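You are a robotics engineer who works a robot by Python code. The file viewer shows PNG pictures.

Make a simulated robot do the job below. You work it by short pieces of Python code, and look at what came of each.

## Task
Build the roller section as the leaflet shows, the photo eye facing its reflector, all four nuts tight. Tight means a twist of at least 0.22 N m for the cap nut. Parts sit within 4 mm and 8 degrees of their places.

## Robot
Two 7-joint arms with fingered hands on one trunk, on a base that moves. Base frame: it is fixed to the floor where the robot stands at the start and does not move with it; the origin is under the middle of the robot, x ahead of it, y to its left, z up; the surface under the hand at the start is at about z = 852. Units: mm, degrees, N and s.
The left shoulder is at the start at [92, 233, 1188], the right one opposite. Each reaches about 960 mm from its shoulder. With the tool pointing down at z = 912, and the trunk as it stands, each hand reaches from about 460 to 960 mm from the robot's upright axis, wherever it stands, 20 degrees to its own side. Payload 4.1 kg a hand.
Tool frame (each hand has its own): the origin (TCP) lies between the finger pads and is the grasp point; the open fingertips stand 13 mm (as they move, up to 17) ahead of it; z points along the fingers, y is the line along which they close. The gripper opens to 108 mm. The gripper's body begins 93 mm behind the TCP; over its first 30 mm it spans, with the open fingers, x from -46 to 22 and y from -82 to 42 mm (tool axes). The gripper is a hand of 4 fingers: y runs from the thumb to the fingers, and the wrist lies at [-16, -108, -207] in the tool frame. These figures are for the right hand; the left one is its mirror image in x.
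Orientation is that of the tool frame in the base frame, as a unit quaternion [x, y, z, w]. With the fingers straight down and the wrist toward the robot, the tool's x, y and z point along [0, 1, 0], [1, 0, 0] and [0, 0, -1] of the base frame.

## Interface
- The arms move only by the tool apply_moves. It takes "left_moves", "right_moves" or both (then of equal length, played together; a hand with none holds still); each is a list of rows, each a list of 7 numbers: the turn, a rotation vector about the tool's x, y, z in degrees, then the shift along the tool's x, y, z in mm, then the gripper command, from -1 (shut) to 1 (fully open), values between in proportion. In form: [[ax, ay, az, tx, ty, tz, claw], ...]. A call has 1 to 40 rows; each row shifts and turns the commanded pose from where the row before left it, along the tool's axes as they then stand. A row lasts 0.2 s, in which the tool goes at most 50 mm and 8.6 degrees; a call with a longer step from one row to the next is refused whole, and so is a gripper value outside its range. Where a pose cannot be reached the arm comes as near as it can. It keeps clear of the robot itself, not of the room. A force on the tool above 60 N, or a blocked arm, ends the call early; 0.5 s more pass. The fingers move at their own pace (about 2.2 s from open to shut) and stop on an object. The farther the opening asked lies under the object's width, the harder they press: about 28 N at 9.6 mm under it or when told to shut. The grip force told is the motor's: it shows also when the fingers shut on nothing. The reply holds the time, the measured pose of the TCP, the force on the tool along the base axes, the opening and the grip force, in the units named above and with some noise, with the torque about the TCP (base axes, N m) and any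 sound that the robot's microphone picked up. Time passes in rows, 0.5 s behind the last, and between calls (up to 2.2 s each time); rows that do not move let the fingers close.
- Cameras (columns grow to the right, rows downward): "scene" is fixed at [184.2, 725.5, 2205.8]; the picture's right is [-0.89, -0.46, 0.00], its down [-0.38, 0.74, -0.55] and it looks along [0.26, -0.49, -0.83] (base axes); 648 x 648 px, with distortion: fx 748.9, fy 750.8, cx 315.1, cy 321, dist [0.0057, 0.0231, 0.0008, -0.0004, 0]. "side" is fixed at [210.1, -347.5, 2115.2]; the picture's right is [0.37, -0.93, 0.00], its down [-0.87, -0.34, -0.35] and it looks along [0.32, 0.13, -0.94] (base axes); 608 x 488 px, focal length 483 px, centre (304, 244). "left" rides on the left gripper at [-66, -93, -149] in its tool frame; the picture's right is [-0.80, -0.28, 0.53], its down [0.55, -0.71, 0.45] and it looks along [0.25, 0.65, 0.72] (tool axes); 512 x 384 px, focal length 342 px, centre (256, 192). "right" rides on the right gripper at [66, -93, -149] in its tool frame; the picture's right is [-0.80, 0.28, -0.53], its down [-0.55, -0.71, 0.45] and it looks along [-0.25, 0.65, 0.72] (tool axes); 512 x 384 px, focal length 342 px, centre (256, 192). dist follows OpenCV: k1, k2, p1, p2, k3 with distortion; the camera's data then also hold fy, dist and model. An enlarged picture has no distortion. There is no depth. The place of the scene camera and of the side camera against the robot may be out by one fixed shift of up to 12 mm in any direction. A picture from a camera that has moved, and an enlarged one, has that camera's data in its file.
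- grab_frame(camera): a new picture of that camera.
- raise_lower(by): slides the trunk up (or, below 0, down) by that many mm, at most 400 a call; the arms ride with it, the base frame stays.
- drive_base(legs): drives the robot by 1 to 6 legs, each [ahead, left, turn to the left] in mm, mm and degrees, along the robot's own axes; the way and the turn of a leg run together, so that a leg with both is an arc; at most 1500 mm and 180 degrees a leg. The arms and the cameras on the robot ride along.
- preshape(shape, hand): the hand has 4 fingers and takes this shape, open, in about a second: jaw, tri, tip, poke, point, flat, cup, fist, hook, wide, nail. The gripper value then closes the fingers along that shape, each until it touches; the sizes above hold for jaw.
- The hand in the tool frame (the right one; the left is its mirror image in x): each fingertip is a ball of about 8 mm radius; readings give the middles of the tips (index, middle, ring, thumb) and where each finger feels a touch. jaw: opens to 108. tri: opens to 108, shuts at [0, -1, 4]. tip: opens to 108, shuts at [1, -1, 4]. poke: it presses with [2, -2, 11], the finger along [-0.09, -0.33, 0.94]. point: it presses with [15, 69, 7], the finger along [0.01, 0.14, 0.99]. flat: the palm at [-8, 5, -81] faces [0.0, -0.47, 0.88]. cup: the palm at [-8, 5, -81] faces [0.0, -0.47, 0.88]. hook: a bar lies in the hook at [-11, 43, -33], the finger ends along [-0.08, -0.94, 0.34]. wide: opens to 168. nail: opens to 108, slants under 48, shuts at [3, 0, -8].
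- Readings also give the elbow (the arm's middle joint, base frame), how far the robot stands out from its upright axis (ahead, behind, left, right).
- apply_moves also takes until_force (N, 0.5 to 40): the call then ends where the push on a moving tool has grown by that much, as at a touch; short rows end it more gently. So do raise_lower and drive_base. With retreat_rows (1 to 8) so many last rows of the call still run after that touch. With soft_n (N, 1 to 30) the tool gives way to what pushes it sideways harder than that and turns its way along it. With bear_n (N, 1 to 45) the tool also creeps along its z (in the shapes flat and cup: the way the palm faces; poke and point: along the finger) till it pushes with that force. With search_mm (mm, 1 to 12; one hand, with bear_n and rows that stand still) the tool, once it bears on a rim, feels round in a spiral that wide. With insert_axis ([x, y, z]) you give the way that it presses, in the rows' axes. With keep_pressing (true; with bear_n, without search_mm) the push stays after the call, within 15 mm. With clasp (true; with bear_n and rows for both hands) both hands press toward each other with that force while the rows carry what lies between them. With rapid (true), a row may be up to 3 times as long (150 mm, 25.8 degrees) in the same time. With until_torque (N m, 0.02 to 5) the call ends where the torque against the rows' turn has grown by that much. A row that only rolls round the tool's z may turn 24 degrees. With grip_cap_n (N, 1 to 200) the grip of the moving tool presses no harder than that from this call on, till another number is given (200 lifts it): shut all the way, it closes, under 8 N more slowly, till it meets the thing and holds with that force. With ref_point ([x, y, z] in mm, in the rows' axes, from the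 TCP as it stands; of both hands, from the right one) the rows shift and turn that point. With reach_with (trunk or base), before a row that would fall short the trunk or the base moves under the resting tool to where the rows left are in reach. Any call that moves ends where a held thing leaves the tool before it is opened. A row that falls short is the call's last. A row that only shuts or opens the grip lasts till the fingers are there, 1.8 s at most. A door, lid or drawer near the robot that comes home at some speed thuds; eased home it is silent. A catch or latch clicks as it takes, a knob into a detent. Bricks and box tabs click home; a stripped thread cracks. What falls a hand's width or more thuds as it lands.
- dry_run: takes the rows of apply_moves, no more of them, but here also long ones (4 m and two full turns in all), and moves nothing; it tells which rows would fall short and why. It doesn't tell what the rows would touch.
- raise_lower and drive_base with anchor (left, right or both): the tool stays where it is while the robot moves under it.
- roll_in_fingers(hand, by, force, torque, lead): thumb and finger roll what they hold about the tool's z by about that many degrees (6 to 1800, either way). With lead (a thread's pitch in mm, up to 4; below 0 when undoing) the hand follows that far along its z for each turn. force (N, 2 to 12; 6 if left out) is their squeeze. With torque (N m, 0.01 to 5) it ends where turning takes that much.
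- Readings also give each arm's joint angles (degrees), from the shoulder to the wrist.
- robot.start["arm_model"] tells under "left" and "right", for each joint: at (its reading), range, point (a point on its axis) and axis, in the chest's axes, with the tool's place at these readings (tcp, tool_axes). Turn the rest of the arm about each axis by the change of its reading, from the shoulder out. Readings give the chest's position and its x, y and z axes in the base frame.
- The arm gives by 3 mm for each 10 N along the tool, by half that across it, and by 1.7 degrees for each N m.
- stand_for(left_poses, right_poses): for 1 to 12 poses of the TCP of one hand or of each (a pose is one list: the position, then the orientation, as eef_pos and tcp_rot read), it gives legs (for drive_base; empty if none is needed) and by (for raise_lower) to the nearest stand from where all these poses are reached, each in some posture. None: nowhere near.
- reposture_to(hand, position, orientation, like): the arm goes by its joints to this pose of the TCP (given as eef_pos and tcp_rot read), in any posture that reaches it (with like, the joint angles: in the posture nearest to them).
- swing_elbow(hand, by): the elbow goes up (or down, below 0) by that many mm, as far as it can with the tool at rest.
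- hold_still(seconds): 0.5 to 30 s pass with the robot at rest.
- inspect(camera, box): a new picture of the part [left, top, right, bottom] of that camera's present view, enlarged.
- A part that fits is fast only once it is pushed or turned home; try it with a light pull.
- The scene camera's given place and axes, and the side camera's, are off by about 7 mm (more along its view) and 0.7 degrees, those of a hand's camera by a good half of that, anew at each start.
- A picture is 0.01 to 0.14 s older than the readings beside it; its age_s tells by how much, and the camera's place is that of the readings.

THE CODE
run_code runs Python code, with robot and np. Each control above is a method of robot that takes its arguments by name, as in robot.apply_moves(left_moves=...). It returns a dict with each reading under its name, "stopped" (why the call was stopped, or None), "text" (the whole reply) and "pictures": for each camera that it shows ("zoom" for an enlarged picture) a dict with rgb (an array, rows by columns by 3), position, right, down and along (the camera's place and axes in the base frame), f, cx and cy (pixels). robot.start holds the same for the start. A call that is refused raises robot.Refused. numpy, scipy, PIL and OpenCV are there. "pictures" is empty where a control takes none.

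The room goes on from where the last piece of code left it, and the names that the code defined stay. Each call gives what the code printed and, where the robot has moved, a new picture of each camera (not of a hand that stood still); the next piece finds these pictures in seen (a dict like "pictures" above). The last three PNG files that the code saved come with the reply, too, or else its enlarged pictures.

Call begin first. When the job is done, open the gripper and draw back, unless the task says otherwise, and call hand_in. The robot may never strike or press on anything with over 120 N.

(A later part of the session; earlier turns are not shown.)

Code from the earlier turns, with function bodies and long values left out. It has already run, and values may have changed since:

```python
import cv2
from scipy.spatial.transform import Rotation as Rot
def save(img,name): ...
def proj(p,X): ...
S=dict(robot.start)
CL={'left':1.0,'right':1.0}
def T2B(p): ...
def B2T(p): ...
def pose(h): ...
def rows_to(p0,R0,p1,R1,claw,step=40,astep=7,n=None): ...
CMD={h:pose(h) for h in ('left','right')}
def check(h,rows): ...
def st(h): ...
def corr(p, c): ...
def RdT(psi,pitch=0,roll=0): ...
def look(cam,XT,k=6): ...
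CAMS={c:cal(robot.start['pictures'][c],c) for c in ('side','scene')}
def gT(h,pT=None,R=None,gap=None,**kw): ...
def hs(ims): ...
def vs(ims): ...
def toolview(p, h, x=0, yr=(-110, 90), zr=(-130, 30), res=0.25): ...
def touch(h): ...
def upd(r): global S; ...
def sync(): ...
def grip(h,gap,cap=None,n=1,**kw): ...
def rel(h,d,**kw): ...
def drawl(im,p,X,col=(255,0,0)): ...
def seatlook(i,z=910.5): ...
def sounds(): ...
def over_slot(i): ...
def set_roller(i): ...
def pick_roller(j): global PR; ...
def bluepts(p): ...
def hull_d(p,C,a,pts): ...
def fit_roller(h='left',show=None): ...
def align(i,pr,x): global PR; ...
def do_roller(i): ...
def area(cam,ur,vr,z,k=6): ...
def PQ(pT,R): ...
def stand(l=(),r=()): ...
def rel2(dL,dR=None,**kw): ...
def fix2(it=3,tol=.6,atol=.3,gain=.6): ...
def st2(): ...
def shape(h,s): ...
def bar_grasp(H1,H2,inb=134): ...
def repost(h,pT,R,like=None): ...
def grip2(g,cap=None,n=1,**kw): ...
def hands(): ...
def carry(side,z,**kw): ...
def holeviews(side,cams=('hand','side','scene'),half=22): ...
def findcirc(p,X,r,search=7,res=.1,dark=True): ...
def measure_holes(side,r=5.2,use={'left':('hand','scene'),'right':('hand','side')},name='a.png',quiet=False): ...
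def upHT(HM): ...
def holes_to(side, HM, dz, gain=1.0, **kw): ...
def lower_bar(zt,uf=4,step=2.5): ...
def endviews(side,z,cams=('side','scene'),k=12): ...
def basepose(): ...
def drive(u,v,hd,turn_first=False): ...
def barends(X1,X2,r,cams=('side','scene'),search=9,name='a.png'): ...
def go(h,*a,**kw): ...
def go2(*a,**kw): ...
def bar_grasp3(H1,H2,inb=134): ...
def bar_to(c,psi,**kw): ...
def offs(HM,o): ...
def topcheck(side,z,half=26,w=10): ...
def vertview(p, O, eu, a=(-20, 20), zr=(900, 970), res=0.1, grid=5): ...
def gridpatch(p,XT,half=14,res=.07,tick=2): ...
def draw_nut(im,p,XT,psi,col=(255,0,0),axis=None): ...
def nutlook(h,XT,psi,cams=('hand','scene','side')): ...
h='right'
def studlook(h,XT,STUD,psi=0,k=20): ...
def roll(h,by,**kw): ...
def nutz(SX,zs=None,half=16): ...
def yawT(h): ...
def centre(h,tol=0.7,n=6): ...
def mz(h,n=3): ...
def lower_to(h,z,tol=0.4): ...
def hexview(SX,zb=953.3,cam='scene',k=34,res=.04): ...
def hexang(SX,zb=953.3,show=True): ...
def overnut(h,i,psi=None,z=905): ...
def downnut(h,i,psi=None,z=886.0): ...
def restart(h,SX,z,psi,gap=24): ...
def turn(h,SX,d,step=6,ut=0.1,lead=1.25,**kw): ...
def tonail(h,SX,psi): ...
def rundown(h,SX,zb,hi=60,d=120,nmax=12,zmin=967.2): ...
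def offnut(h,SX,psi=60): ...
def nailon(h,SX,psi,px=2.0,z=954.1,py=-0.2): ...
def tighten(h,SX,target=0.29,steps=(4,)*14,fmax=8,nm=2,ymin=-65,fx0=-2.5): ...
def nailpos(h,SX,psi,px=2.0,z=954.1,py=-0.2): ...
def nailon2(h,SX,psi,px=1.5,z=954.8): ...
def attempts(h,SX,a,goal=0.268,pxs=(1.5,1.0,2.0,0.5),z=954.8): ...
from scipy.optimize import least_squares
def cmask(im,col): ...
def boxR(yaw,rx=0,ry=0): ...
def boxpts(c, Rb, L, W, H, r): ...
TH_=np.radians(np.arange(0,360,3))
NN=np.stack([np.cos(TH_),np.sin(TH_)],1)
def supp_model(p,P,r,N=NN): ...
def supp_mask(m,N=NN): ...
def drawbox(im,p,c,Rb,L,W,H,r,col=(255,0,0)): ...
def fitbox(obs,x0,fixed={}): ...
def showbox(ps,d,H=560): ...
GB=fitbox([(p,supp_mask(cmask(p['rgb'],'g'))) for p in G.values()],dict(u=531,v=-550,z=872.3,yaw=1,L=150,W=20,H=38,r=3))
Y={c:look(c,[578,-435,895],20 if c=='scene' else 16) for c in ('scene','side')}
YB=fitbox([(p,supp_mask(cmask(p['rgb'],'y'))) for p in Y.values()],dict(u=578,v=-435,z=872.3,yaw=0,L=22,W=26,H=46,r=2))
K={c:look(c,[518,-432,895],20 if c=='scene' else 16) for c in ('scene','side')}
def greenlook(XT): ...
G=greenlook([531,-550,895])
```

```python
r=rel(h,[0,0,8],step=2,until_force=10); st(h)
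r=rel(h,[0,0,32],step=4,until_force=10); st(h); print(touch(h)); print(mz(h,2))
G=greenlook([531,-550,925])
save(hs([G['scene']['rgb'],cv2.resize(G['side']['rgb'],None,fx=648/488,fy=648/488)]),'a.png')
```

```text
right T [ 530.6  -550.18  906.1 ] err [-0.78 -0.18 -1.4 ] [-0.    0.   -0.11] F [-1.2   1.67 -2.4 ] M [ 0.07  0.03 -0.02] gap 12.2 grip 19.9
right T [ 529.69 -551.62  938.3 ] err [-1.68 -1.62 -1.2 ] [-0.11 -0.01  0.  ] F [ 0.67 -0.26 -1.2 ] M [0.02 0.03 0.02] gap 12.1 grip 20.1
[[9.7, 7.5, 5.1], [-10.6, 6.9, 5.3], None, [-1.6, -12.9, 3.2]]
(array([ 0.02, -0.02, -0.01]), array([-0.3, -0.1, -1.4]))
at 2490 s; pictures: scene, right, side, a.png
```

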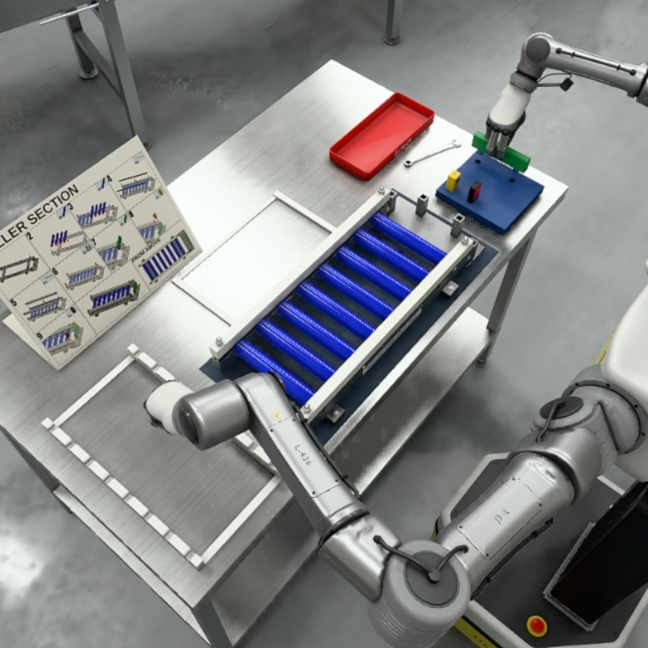

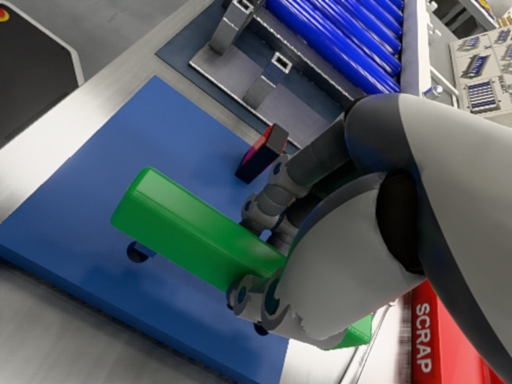

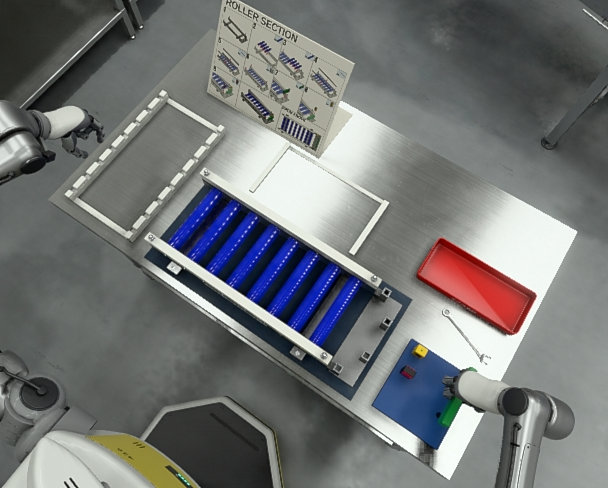

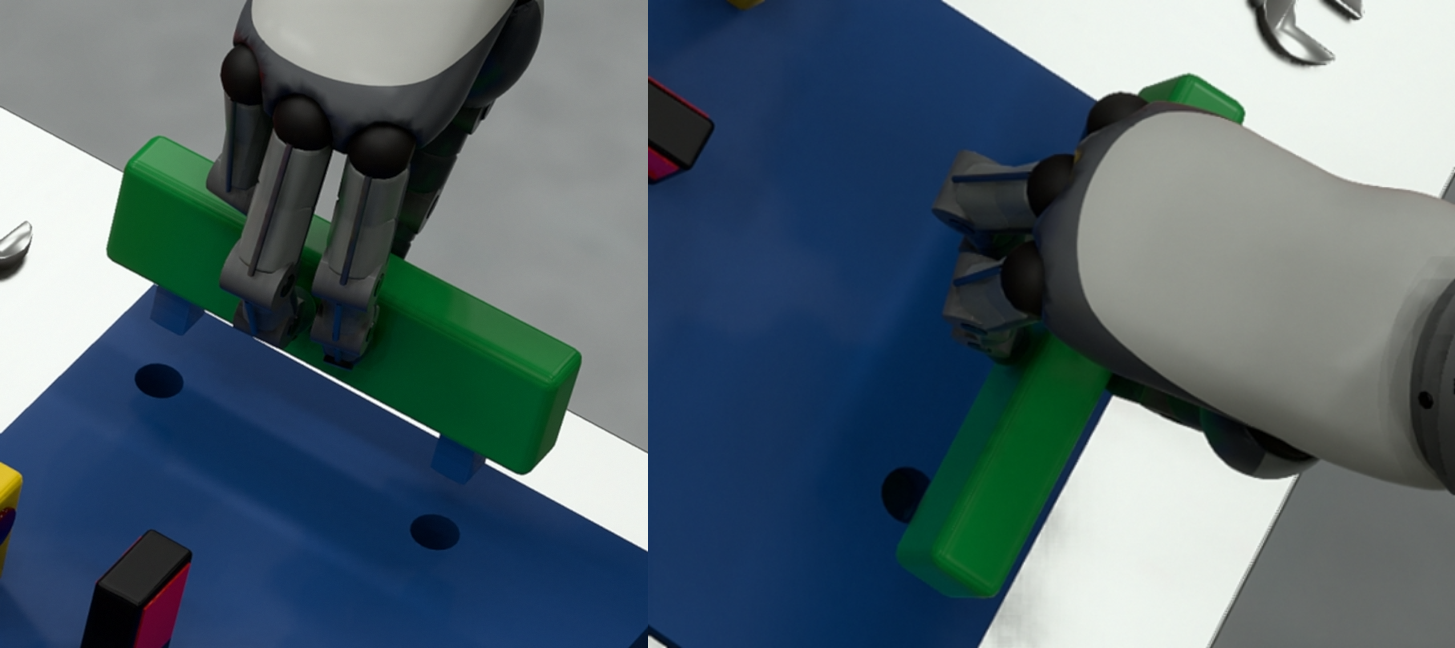

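```python
rel(h,[0,0,70],step=15)
GT=np.array([544.68,-330.25])
gT(h,[GT[0],GT[1]+1.5,1010],RdT(90),step=25)
gT(h,[GT[0],GT[1]+1.5,975],RdT(90),step=10); print(centre(h,0.8,3)); st(h); print(touch(h),S['right_joint angles'])
def gmask(im):
    f=cv2.GaussianBlur(im,(0,0),0.7).astype(np.float32); r,g,b=f[...,0],f[...,1],f[...,2]
    m=((g>r+15)&(g>b-2)&(g>1.5*r)).astype(np.uint8); m=cv2.morphologyEx(m,cv2.MORPH_OPEN,np.ones((5,5),np.uint8))
    n,lab,stats,_=cv2.connectedComponentsWithStats(m); out=np.zeros_like(m)
    for k in range(1,n):
        if stats[k,4]>0.04*stats[1:,4].max(): out[lab==k]=1
    return out
def supp_all(m,N=NN):
    c=np.concatenate([c[:,0,:] for c in cv2.findContours(m,cv2.RETR_EXTERNAL,cv2.CHAIN_APPROX_NONE)[0]])+.5
    return (c@N.T).max(0)+.5
def greenfit(z):
    G=greenlook([GT[0],GT[1],z+12])
    d=fitbox([(p,supp_all(gmask(p['rgb']))) for p in G.values()],dict(GB,u=GT[0],v=GT[1],z=z,yaw=0,rx=0,ry=0),fixed={k:GB[k] for k in 'LWHr'})
    return d,G
d,G=greenfit(948)
save(showbox(G.values(),d,648),'a.png')
```

```text
[ 0.31 -1.    0.5 ]
right T [ 544.99 -329.75  975.5 ] err [ 0.31 -1.    0.5 ] [-0.39  0.42 -0.11] F [-0.19  1.29 -1.4 ] M [ 0.02 -0.01 -0.01] gap 11.9 grip 19.9
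[[9.5, 6.9, 5.4], [-9.2, 7.6, 4.5], None, [-1.0, -13.7, 2.7]] [68.1, 66.9, -56.4, 102.4, 116.1, -68.7, -44.7]
{'u': 543.89, 'v': -332.54, 'z': 948.32, 'yaw': 0.28, 'L': 149.3, 'W': 20.52, 'H': 39.8, 'r': 4.09, 'rx': 0.24, 'ry': 0.95} rms 24.35
at 2499 s; pictures: scene, right, side, a.png
```

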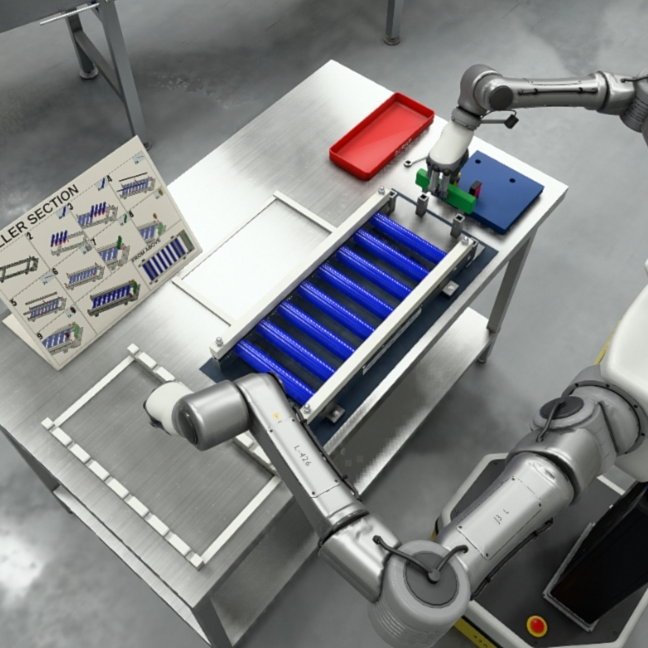

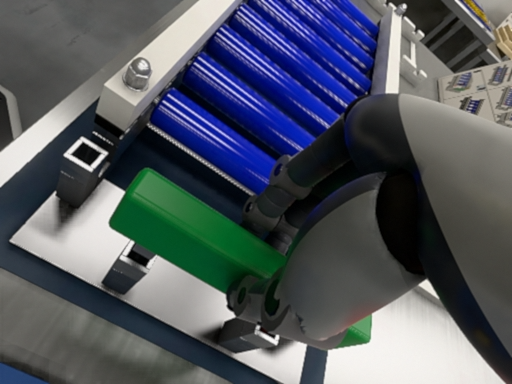

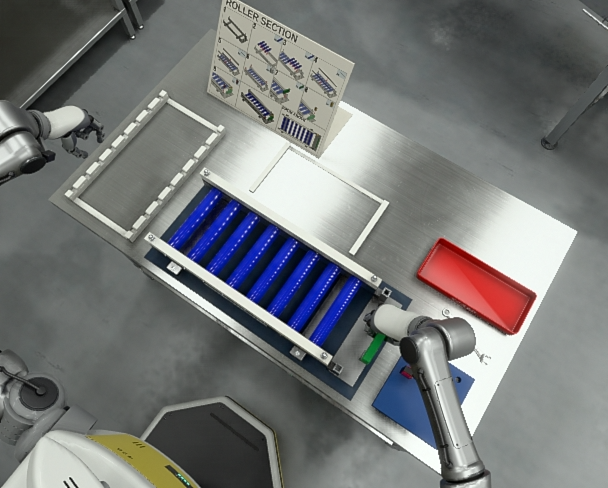

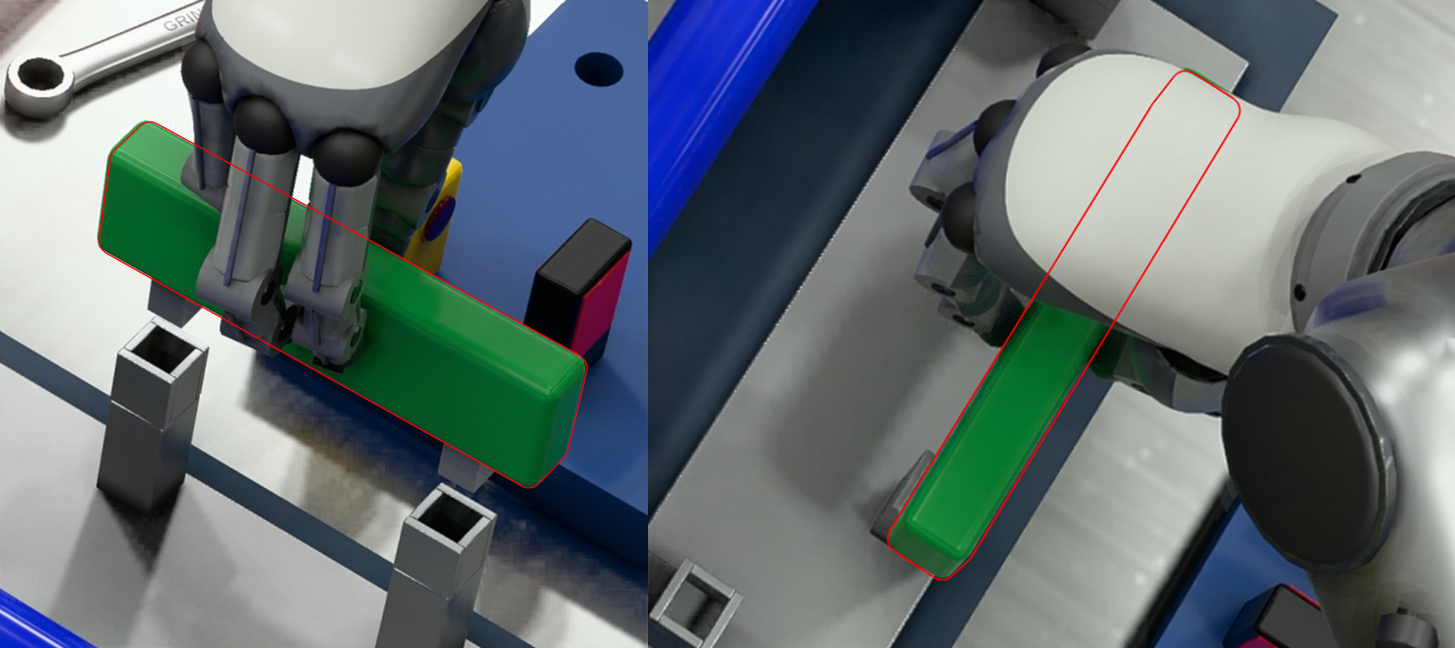

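```python
def fitbox(obs,x0,fixed={},quiet=False):
    keys=[k for k in x0 if k not in fixed]
    def un(x): d=dict(x0); d.update(fixed); d.update(zip(keys,x)); return d
    def res(x):
        d=un(x); P=boxpts([d['u'],d['v'],d['z']],boxR(d['yaw'],d.get('rx',0),d.get('ry',0)),d['L'],d['W'],d['H'],d['r']); out=[]
        for p,s in obs:
            sc=((T2B(P[0])-p['position'])@p['along'])/p['f']; out.append((supp_model(p,P,d['r'])-s)*sc)
        return np.concatenate(out)
    f=least_squares(res,[x0[k] for k in keys],loss='cauchy',f_scale=1.0)
    f=least_squares(res,f.x,loss='cauchy',f_scale=.25); ok=np.abs(f.fun)<0.7
    f=least_squares(lambda x:res(x)[ok],f.x,loss='soft_l1',f_scale=.2); d=un(f.x)
    print({k:round(float(d[k]),2) for k in keys},'rms',np.sqrt(np.mean(f.fun**2)).round(2),'used',ok.reshape(len(obs),-1).mean(1).round(2)); return d
def wire(im,p,c,Rb,a,b,z0,z1,col):
    sq=np.array([[-a,-b],[a,-b],[a,b],[-a,b],[-a,-b]])/2
    for z in (z0,z1): drawl(im,p,T2B(np.asarray(c)+np.c_[sq,np.full(5,z)]@Rb.T),col)
    for s in sq[:4]: drawl(im,p,T2B(np.asarray(c)+np.array([[*s,z0],[*s,z1]])@Rb.T),col)
SOCK={'G1':(594.65,-330.2),'G2':(494.7,-330.3),'F':(657.6,-290.2),'N':(431.65,-290.2)}
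def pegview(d,offs,keys,PL=18,PW=12,cams=('scene',),k=26):
    ims=[]; Rb=boxR(d['yaw'],d.get('rx',0),d.get('ry',0)); c=np.array([d['u'],d['v'],d['z']])
    for o,key in zip(offs,keys):
        for cam in cams:
            p=look(cam,[*SOCK[key],925],k if cam in CAMS else 4); im=(255*(p['rgb']/255.)**.8).astype(np.uint8)
            wire(im,p,c+Rb@[o,0,0],Rb,PW,PW,-PL,-PL+.01,(255,0,0)); wire(im,p,[*SOCK[key],916.4],np.eye(3),13,13,0,.01,(0,255,0))
            ims.append(cv2.resize(im,None,fx=560/im.shape[0],fy=560/im.shape[0],interpolation=cv2.INTER_CUBIC))
    return hs(ims)
d,G=greenfit(948)
save(pegview(d,(50,-50),('G1','G2')),'a.png')
save(pegview(d,(-50,),('G2',),cams=('right',)),'b.png')
```

```text
{'u': 543.96, 'v': -332.04, 'z': 949.4, 'yaw': 0.79, 'rx': -0.89, 'ry': 0.3} rms 0.19 used [1.   0.49]
at 2499 s; pictures: a.png, b.png
```

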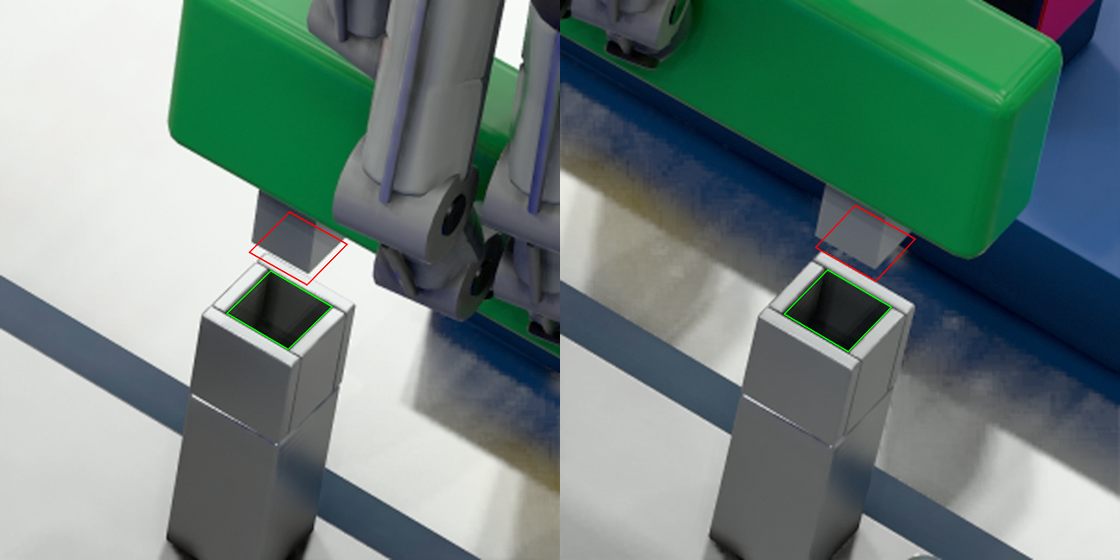

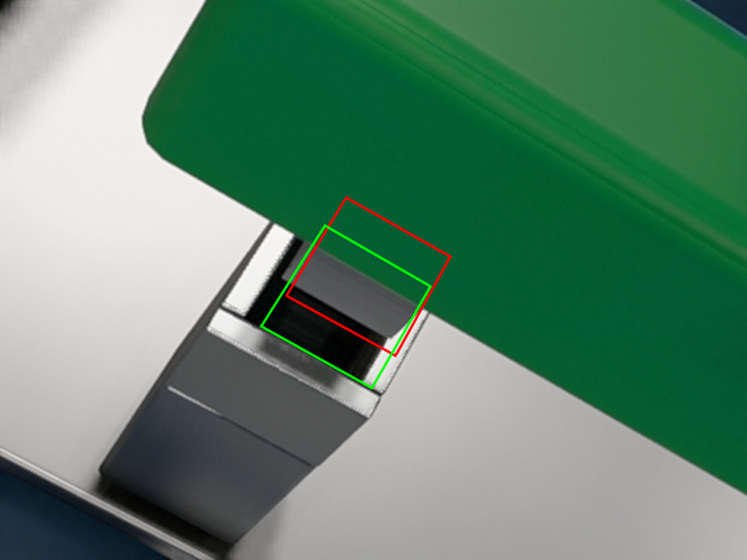

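```python
MT=np.stack([T2B(np.eye(3)[k]) for k in range(3)],1)   # T axes -> base
def moveobj(h,d,c,yaw=0,gain=1.0,rot=(1,1,1),**kw):
    sync(); p,R=pose(h); c0=np.array([d['u'],d['v'],d['z']])
    R0=boxR(d['yaw'],d.get('rx',0),d.get('ry',0)); rv=Rot.from_matrix(boxR(yaw)@R0.T).as_rotvec()*gain*np.array(rot); D=Rot.from_rotvec(rv).as_matrix()
    c1=c0+(np.asarray(c,float)-c0)*[gain,gain,1]
    pT=c1+D@(B2T(p)-c0)
    kw.setdefault('step',3); kw.setdefault('astep',1)
    return gT(h,pT,MT@D@MT.T@R,still=1,**kw)
moveobj(h,d,[*GT,935.0],0.06,rot=(0.6,0.6,1))
st(h)
d,G=greenfit(935)
save(pegview(d,(50,-50),('G1','G2'),PL=15),'a.png')
save(pegview(d,(-50,),('G2',),PL=15,cams=('right',)),'b.png')
```

```text
right T [ 544.74 -326.42  961.2 ] err [-0.92  1.79  0.07] [ 0.42 -0.18 -0.19] F [-0.23 -0.36 -1.1 ] M [-0.03  0.   -0.02] gap 12.4 grip 19.9
{'u': 546.52, 'v': -329.89, 'z': 934.65, 'yaw': -1.7, 'rx': 1.05, 'ry': -0.66} rms 0.22 used [1.   0.48]
at 2500 s; pictures: scene, right, side, a.png, b.png
```

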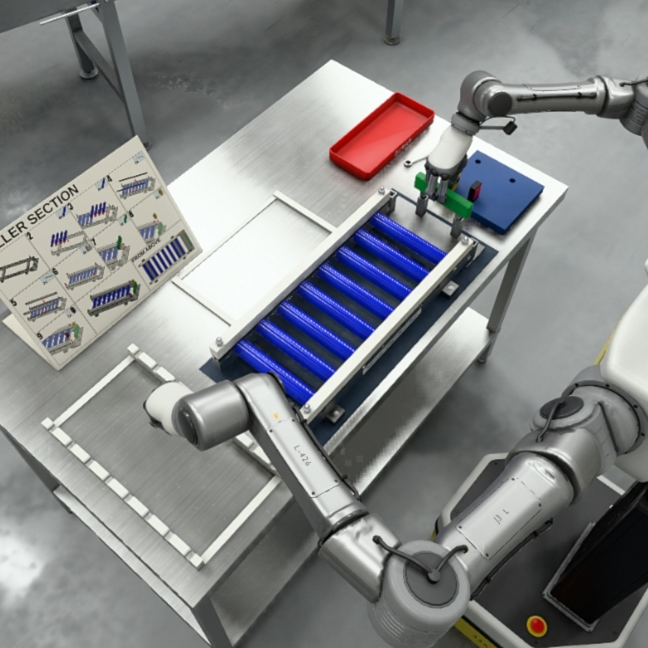

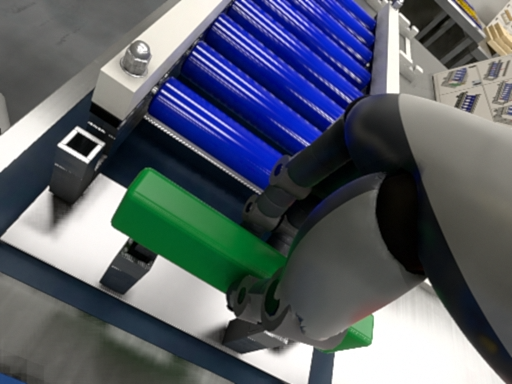

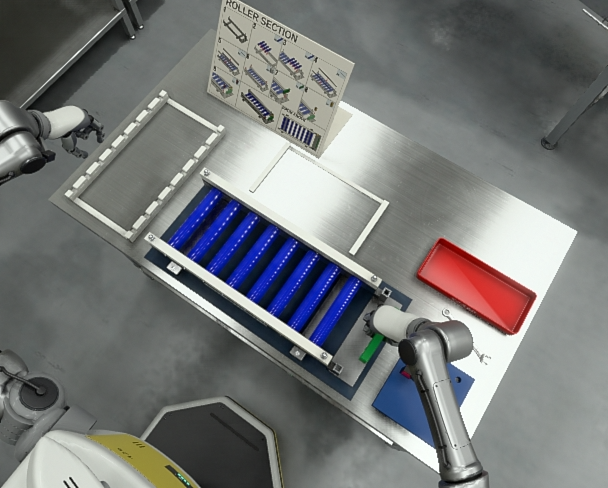

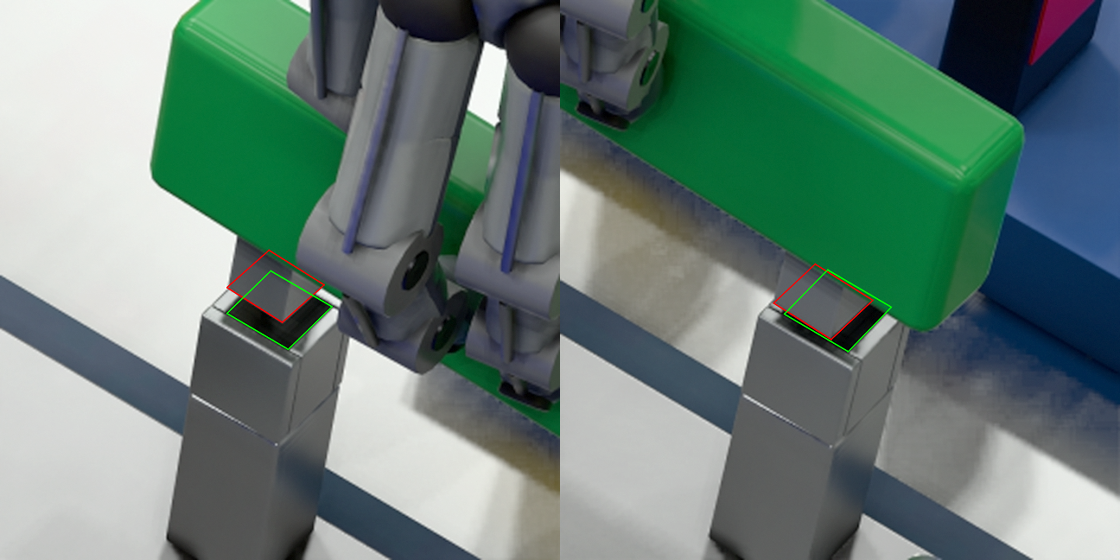

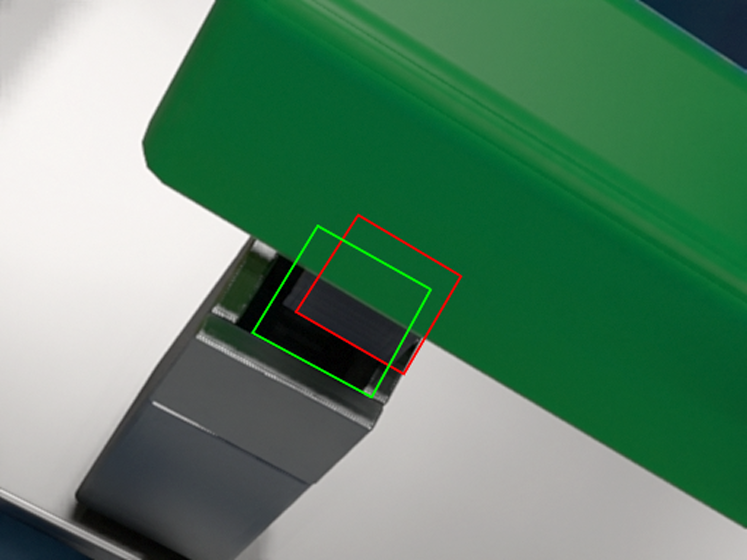

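```python
THF=np.radians(np.arange(0,360,0.5)); NF=np.stack([np.cos(THF),np.sin(THF)],1)
def contour(m,step=3):
    c=np.concatenate([c[:,0,:] for c in cv2.findContours(m,cv2.RETR_EXTERNAL,cv2.CHAIN_APPROX_NONE)[0]])+.5
    H,W=m.shape; c=c[(c[:,0]>2)&(c[:,0]<W-2)&(c[:,1]>2)&(c[:,1]<H-2)]
    return c[::step]
def sdist(p,P,r,C):
    uv=proj(p,T2B(P)); hull=cv2.convexHull(uv.astype(np.float32))[:,0,:]; e=np.roll(hull,-1,0)-hull; n=np.c_[e[:,1],-e[:,0]]; n/=np.linalg.norm(n,axis=1)[:,None]+1e-9
    N=np.concatenate([NN,n,-n]); return (C@N.T-supp_model(p,P,r,N)).max(1)+.5
def fitbox2(obs,x0,fixed={},prior={}):
    keys=[k for k in x0 if k not in fixed]
    def un(x): d=dict(x0); d.update(fixed); d.update(zip(keys,x)); return d
    def res(x):
        d=un(x); P=boxpts([d['u'],d['v'],d['z']],boxR(d['yaw'],d.get('rx',0),d.get('ry',0)),d['L'],d['W'],d['H'],d['r']); out=[]
        for p,C in obs:
            sc=((T2B(P[0])-p['position'])@p['along'])/p['f']; out.append(sdist(p,P,d['r'],C)*sc)
        return np.concatenate(out)
    x=np.array([x0[k] for k in keys],float); x=np.where(np.abs(x)<1e-3,.01,x); xs=x.copy()
    g=lambda y:res(xs+y-100); y=np.full(len(x),100.)
    for fs in (1.0,.3): y=least_squares(g,y,loss='cauchy',f_scale=fs,diff_step=2e-4).x
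    ok=np.abs(g(y))<0.6
    pr=lambda y:np.array([(un(xs+y-100)[k]-m)/s for k,(m,s) in prior.items()])
    f=least_squares(lambda y:np.r_[g(y)[ok],pr(y)],y,loss='soft_l1',f_scale=.2,diff_step=2e-4); d=un(xs+f.x-100)
    n=np.cumsum([0]+[len(C) for p,C in obs])
    print({k:round(float(d[k]),2) for k in keys},'rms',np.sqrt(np.mean(f.fun**2)).round(2),'used',[int(ok[a:b].sum()) for a,b in zip(n,n[1:])]); return d
def greenfit(d0,z=None):
    d0=dict(d0); 
    if z is not None: d0['z']=z
    G=greenlook([d0['u'],d0['v'],d0['z']+12])
    d=fitbox2([(p,contour(gmask(p['rgb']))) for p in G.values()],d0,fixed={k:GB[k] for k in 'LWHr'})
    Rb=boxR(d['yaw'],d['rx'],d['ry']); c=np.array([d['u'],d['v'],d['z']])
    print('   peg errors',[(c+Rb@[o,0,-15]-[*SOCK[k],916.4]).round(2) for o,k in((50,'G1'),(-50,'G2'))])
    return d,G
d,G=greenfit(d)
d,G=greenfit(dict(d,yaw=0,rx=0,ry=0))
save(showbox(G.values(),d,648),'a.png')
```

```text
{'u': 546.55, 'v': -330.34, 'z': 934.21, 'yaw': -1.89, 'rx': 0.67, 'ry': -0.36} rms 0.22 used [274, 128]
   peg errors [array([ 1.97, -1.62,  3.12]), array([1.98, 1.78, 2.49])]
{'u': 546.58, 'v': -330.4, 'z': 934.14, 'yaw': -1.84, 'rx': 0.65, 'ry': -0.41} rms 0.21 used [272, 123]
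   peg errors [array([ 2.01, -1.64,  3.1 ]), array([2.02, 1.67, 2.39])]
at 2500 s; pictures: a.png
```

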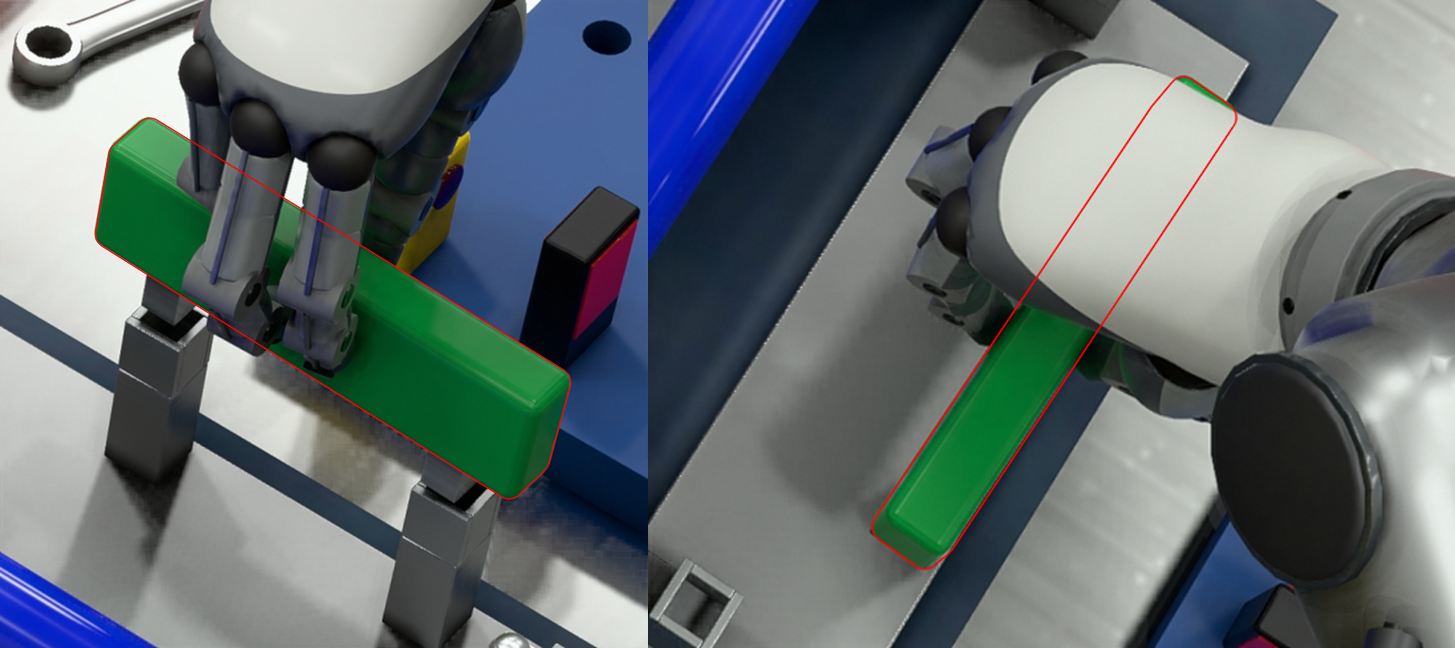

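```python
def pegerr(d):
    Rb=boxR(d['yaw'],d['rx'],d['ry']); c=np.array([d['u'],d['v'],d['z']])
    return np.array([(c+Rb@[o,0,-15]-[*SOCK[k],916.4]) for o,k in((50,'G1'),(-50,'G2'))])
for it in range(8):
    e=pegerr(d)
    if np.abs(e[:,:2]).max()<0.5: break
    moveobj(h,d,[*GT,d['z']+0.5*(934.0-d['z'])],0.06,gain=0.5,rot=(0.5,0.5,1))
    d,G=greenfit(d)
st(h)
save(pegview(d,(50,-50),('G1','G2'),PL=15),'a.png')
save(pegview(d,(-50,),('G2',),PL=15,cams=('right',)),'b.png')
```

```text
{'u': 544.96, 'v': -330.74, 'z': 934.03, 'yaw': -0.82, 'rx': 0.19, 'ry': 0.04} rms 0.23 used [275, 131]
   peg errors [array([ 0.29, -1.21,  2.6 ]), array([0.25, 0.32, 2.67])]
{'u': 545.79, 'v': -330.36, 'z': 933.8, 'yaw': -0.35, 'rx': 0.57, 'ry': -0.3} rms 0.21 used [301, 130]
   peg errors [array([ 1.22, -0.32,  2.66]), array([1.17, 0.4 , 2.14])]
{'u': 545.45, 'v': -330.94, 'z': 934.31, 'yaw': -0.33, 'rx': 0.09, 'ry': -0.23} rms 0.21 used [277, 131]
   peg errors [array([ 0.85, -1.01,  3.11]), array([ 0.81, -0.32,  2.72])]
{'u': 544.12, 'v': -330.48, 'z': 934.82, 'yaw': 1.18, 'rx': -0.17, 'ry': 0.27} rms 0.22 used [281, 132]
   peg errors [array([-0.61,  0.71,  3.19]), array([-0.64, -1.25,  3.66])]
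{'u': 544.48, 'v': -330.47, 'z': 934.61, 'yaw': 0.68, 'rx': -0.16, 'ry': 0.33} rms 0.23 used [279, 135]
   peg errors [array([-0.26,  0.28,  2.92]), array([-0.3, -0.8,  3.5])]
{'u': 544.43, 'v': -329.54, 'z': 933.36, 'yaw': 0.18, 'rx': 0.15, 'ry': -0.02} rms 0.22 used [280, 130]
   peg errors [array([-0.22,  0.86,  1.98]), array([-0.27,  0.64,  1.94])]
{'u': 544.05, 'v': -329.96, 'z': 934.25, 'yaw': 0.21, 'rx': 0.18, 'ry': -0.06} rms 0.22 used [280, 134]
   peg errors [array([-0.58,  0.47,  2.9 ]), array([-0.63,  0.2 ,  2.8 ])]
{'u': 544.6, 'v': -329.88, 'z': 933.93, 'yaw': 0.21, 'rx': 0.14, 'ry': -0.02} rms 0.22 used [280, 132]
   peg errors [array([-0.05,  0.54,  2.54]), array([-0.1 ,  0.27,  2.51])]
right T [ 543.44 -327.03  960.7 ] err [ 0.07  0.21 -0.07] [ 0.04 -0.01  0.07] F [-0.31  0.44 -1.1 ] M [ 0.    0.03 -0.02] gap 11.8 grip 19.8
at 2508 s; pictures: scene, side, a.png, b.png
```

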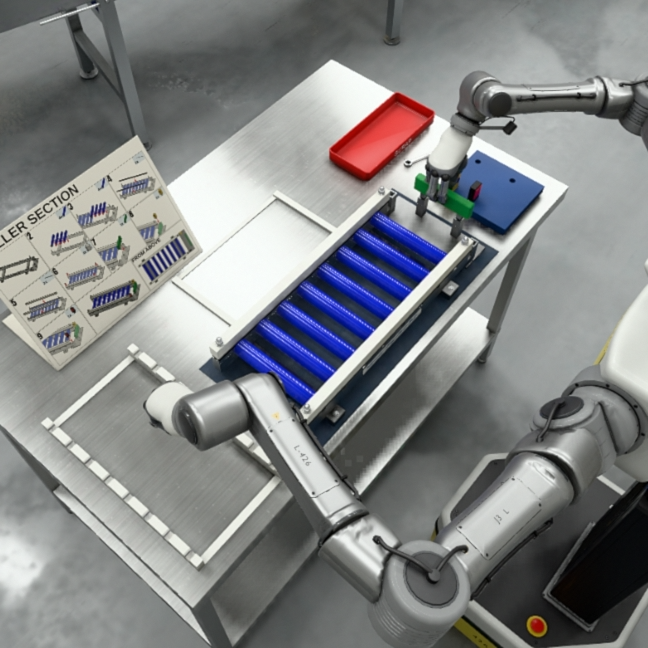

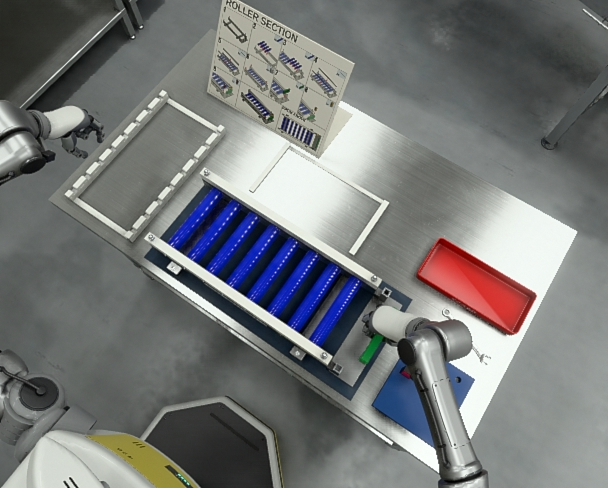

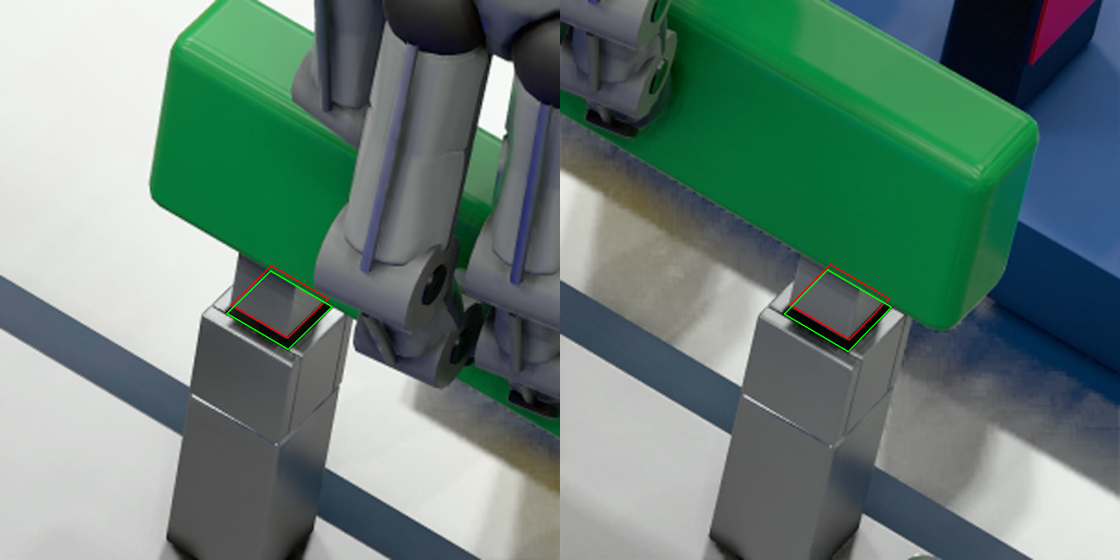

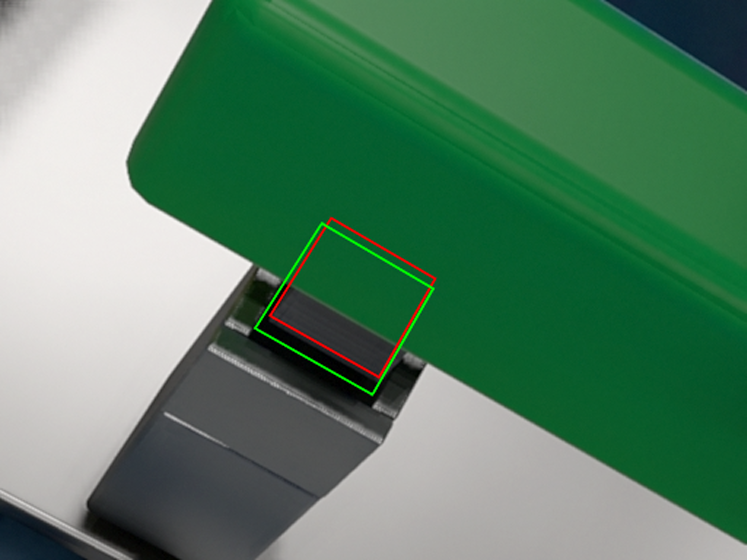

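```python
sync(); r=rel(h,[0,-0.3,-8],step=1,until_force=4); st(h); print(sounds())
d,G=greenfit(d,z=d['z']+B2T(pose(h)[0])[2]-960.7)
save(pegview(d,(50,-50),('G1','G2'),PL=15),'a.png')
```

```text
right T [ 544.61 -325.42  952.8 ] err [1.17 1.9  0.1 ] [0. 0. 0.] F [-0.16  0.68 -1.3 ] M [-0.    0.01  0.  ] gap 11.8 grip 20.1
[]
{'u': 545.03, 'v': -330.14, 'z': 925.61, 'yaw': 0.29, 'rx': -0.04, 'ry': -0.11} rms 0.2 used [281, 129]
   peg errors [array([ 0.4,  0.3, -5.7]), array([ 0.35, -0.11, -5.89])]
at 2510 s; pictures: scene, right, side, a.png
```

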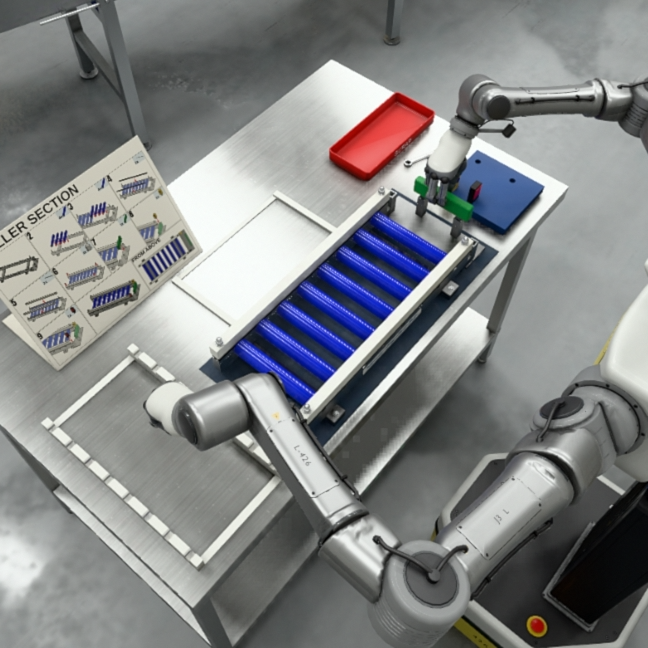

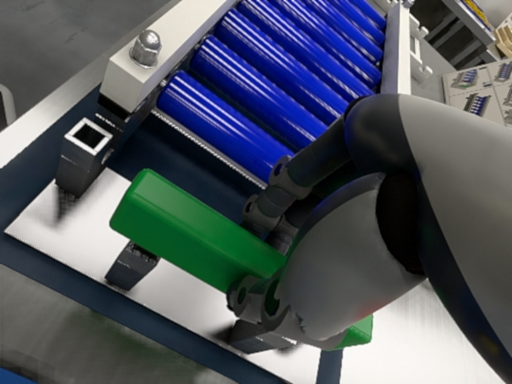

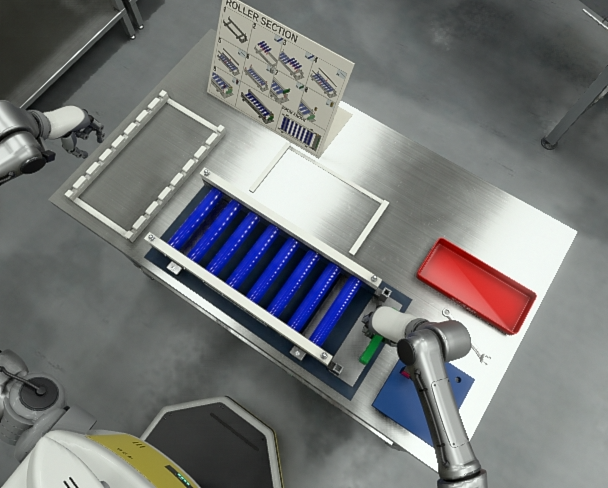

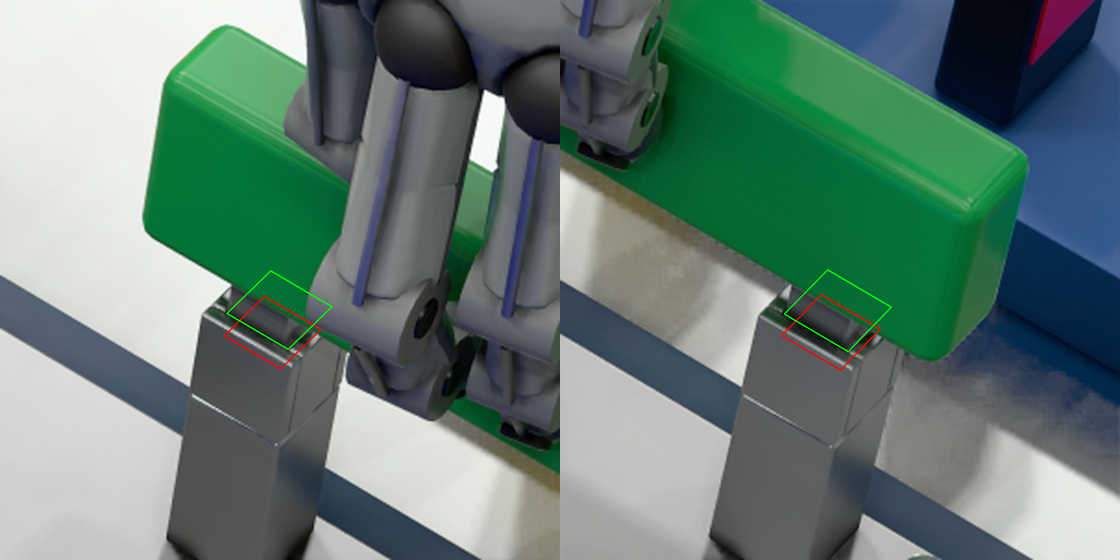

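```python
z0=B2T(pose(h)[0])[2]
sync(); r=rel(h,[0,0,-14],step=1.5,until_force=8); st(h); print(sounds())
r=upd(robot.apply_moves(right_moves=[[0,0,0,0,0,0,CL[h]]]*8,bear_n=14)); sync(); print(r['stopped'],sounds()); st(h); print(touch(h))
d,G=greenfit(d,z=917)
save(pegview(d,(50,-50),('G1','G2'),PL=15),'a.png')
```

```text
STOPPED: stopped in row 10 (right hand): the force on the tool changed by as much as was asked; the commanded pose now lies on the row's line, as far along as the tool got
right T [ 544.67 -326.13  943.3 ] err [0. 0. 0.] [0. 0. 0.] F [ 0.66 -1.08  0.3 ] M [-0.04  0.   -0.07] gap 12.9 grip 19.7
[]
None []
right T [ 545.01 -326.26  942.8 ] err [0. 0. 0.] [0. 0. 0.] F [-0.04 -0.73 12.  ] M [-0.08 -0.01 -0.02] gap 13.9 grip 19.4
[[9.4, 6.1, 4.6], [-8.3, 5.4, 4.0], None, [-1.5, -13.4, 2.6]]
{'u': 544.92, 'v': -330.39, 'z': 916.51, 'yaw': 0.66, 'rx': -0.48, 'ry': -0.15} rms 0.2 used [272, 127]
   peg errors [array([  0.3 ,   0.27, -14.75]), array([  0.26,  -0.79, -15.02])]
at 2515 s; pictures: scene, right, side, a.png
```

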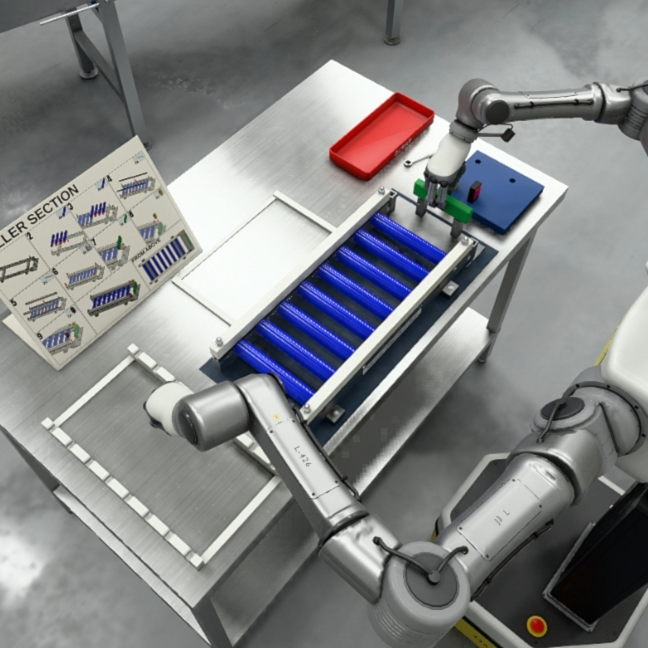

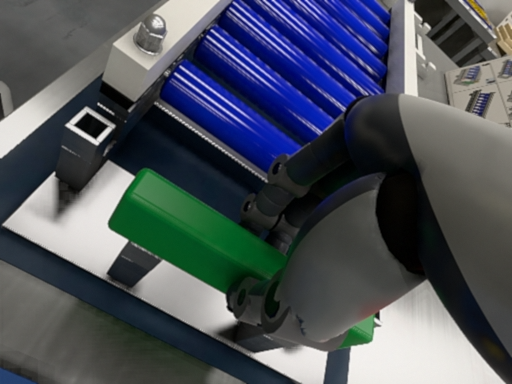

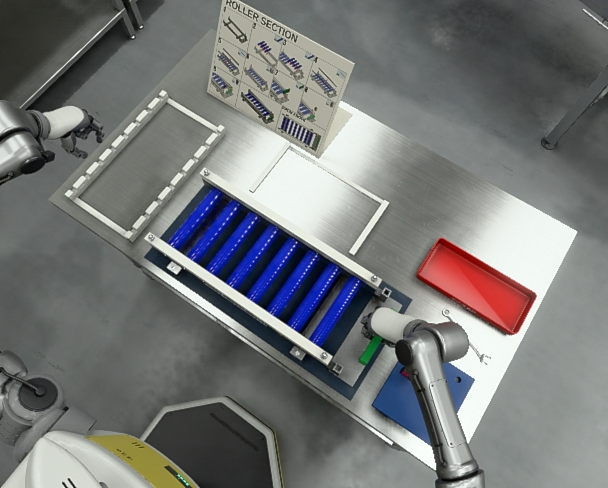

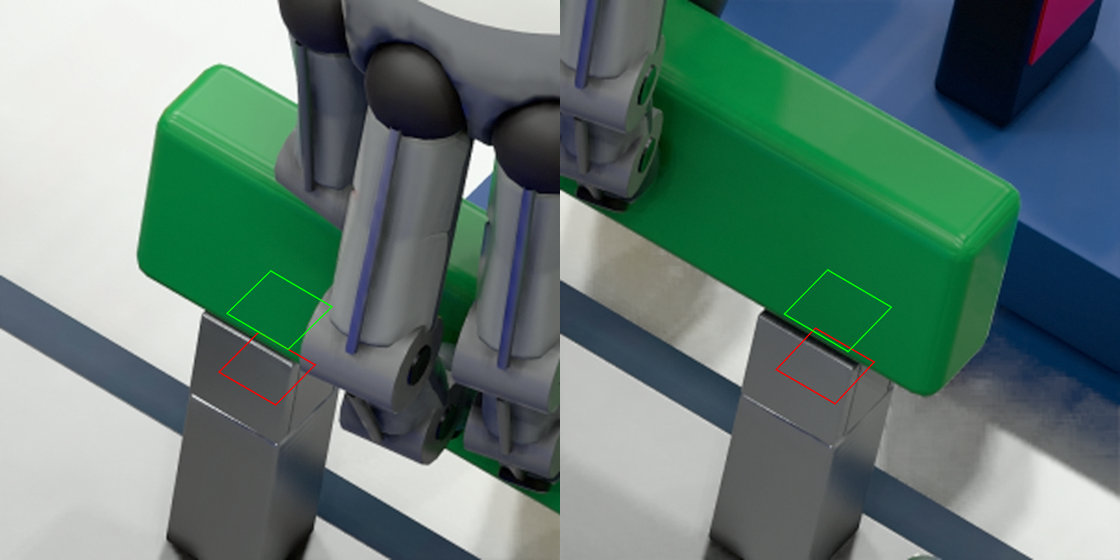

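```python
grip(h,40); sync(); rel(h,[0,0,70],step=12)
d,G=greenfit(d,z=916.4); GFIN=d
gT(h,[560,-420,1040],RdT(32),astep=8)
shape(h,'tip'); grip(h,31); print(S['right_finger_gap'],S['right_fingertips'],S['right_joint angles'])
ps=look('scene',B2T(pose(h)[0])+[0,0,25],8)
save(toolview(ps,h,x=0,yr=(-90,80),zr=(-90,30),res=.2),'a.png')
def kmask(im):
    f=cv2.GaussianBlur(im,(0,0),0.7).astype(np.float32); r,g,b=f[...,0],f[...,1],f[...,2]
    return f
Y={c:look(c,[578,-435,895],20 if c=='scene' else 16) for c in ('scene','side')}
K={c:look(c,[518,-432,895],20 if c=='scene' else 16) for c in ('scene','side')}
save(hs([vertview(Y['scene'],(569,-435),(0,-1),(-20,20),(865,930),.1),vertview(K['scene'],(510,-432),(0,-1),(-25,25),(865,930),.1)]),'b.png')
```

```text
{'u': 545.35, 'v': -330.51, 'z': 916.47, 'yaw': 0.65, 'rx': -0.37, 'ry': -0.14} rms 0.17 used [319, 153]
   peg errors [array([  0.74,   0.16, -14.81]), array([  0.69,  -0.87, -15.05])]
28.4 [[-0.2, 21.7, 4.4], [-8.5, -3.7, -51.2], [-27.1, -6.9, -59.0], [-1.4, -22.9, 3.6]] [69.4, 84.3, -61.5, 117.9, 85.8, -54.1, 21.3]
at 2524 s; pictures: scene, right, side, a.png, b.png
```

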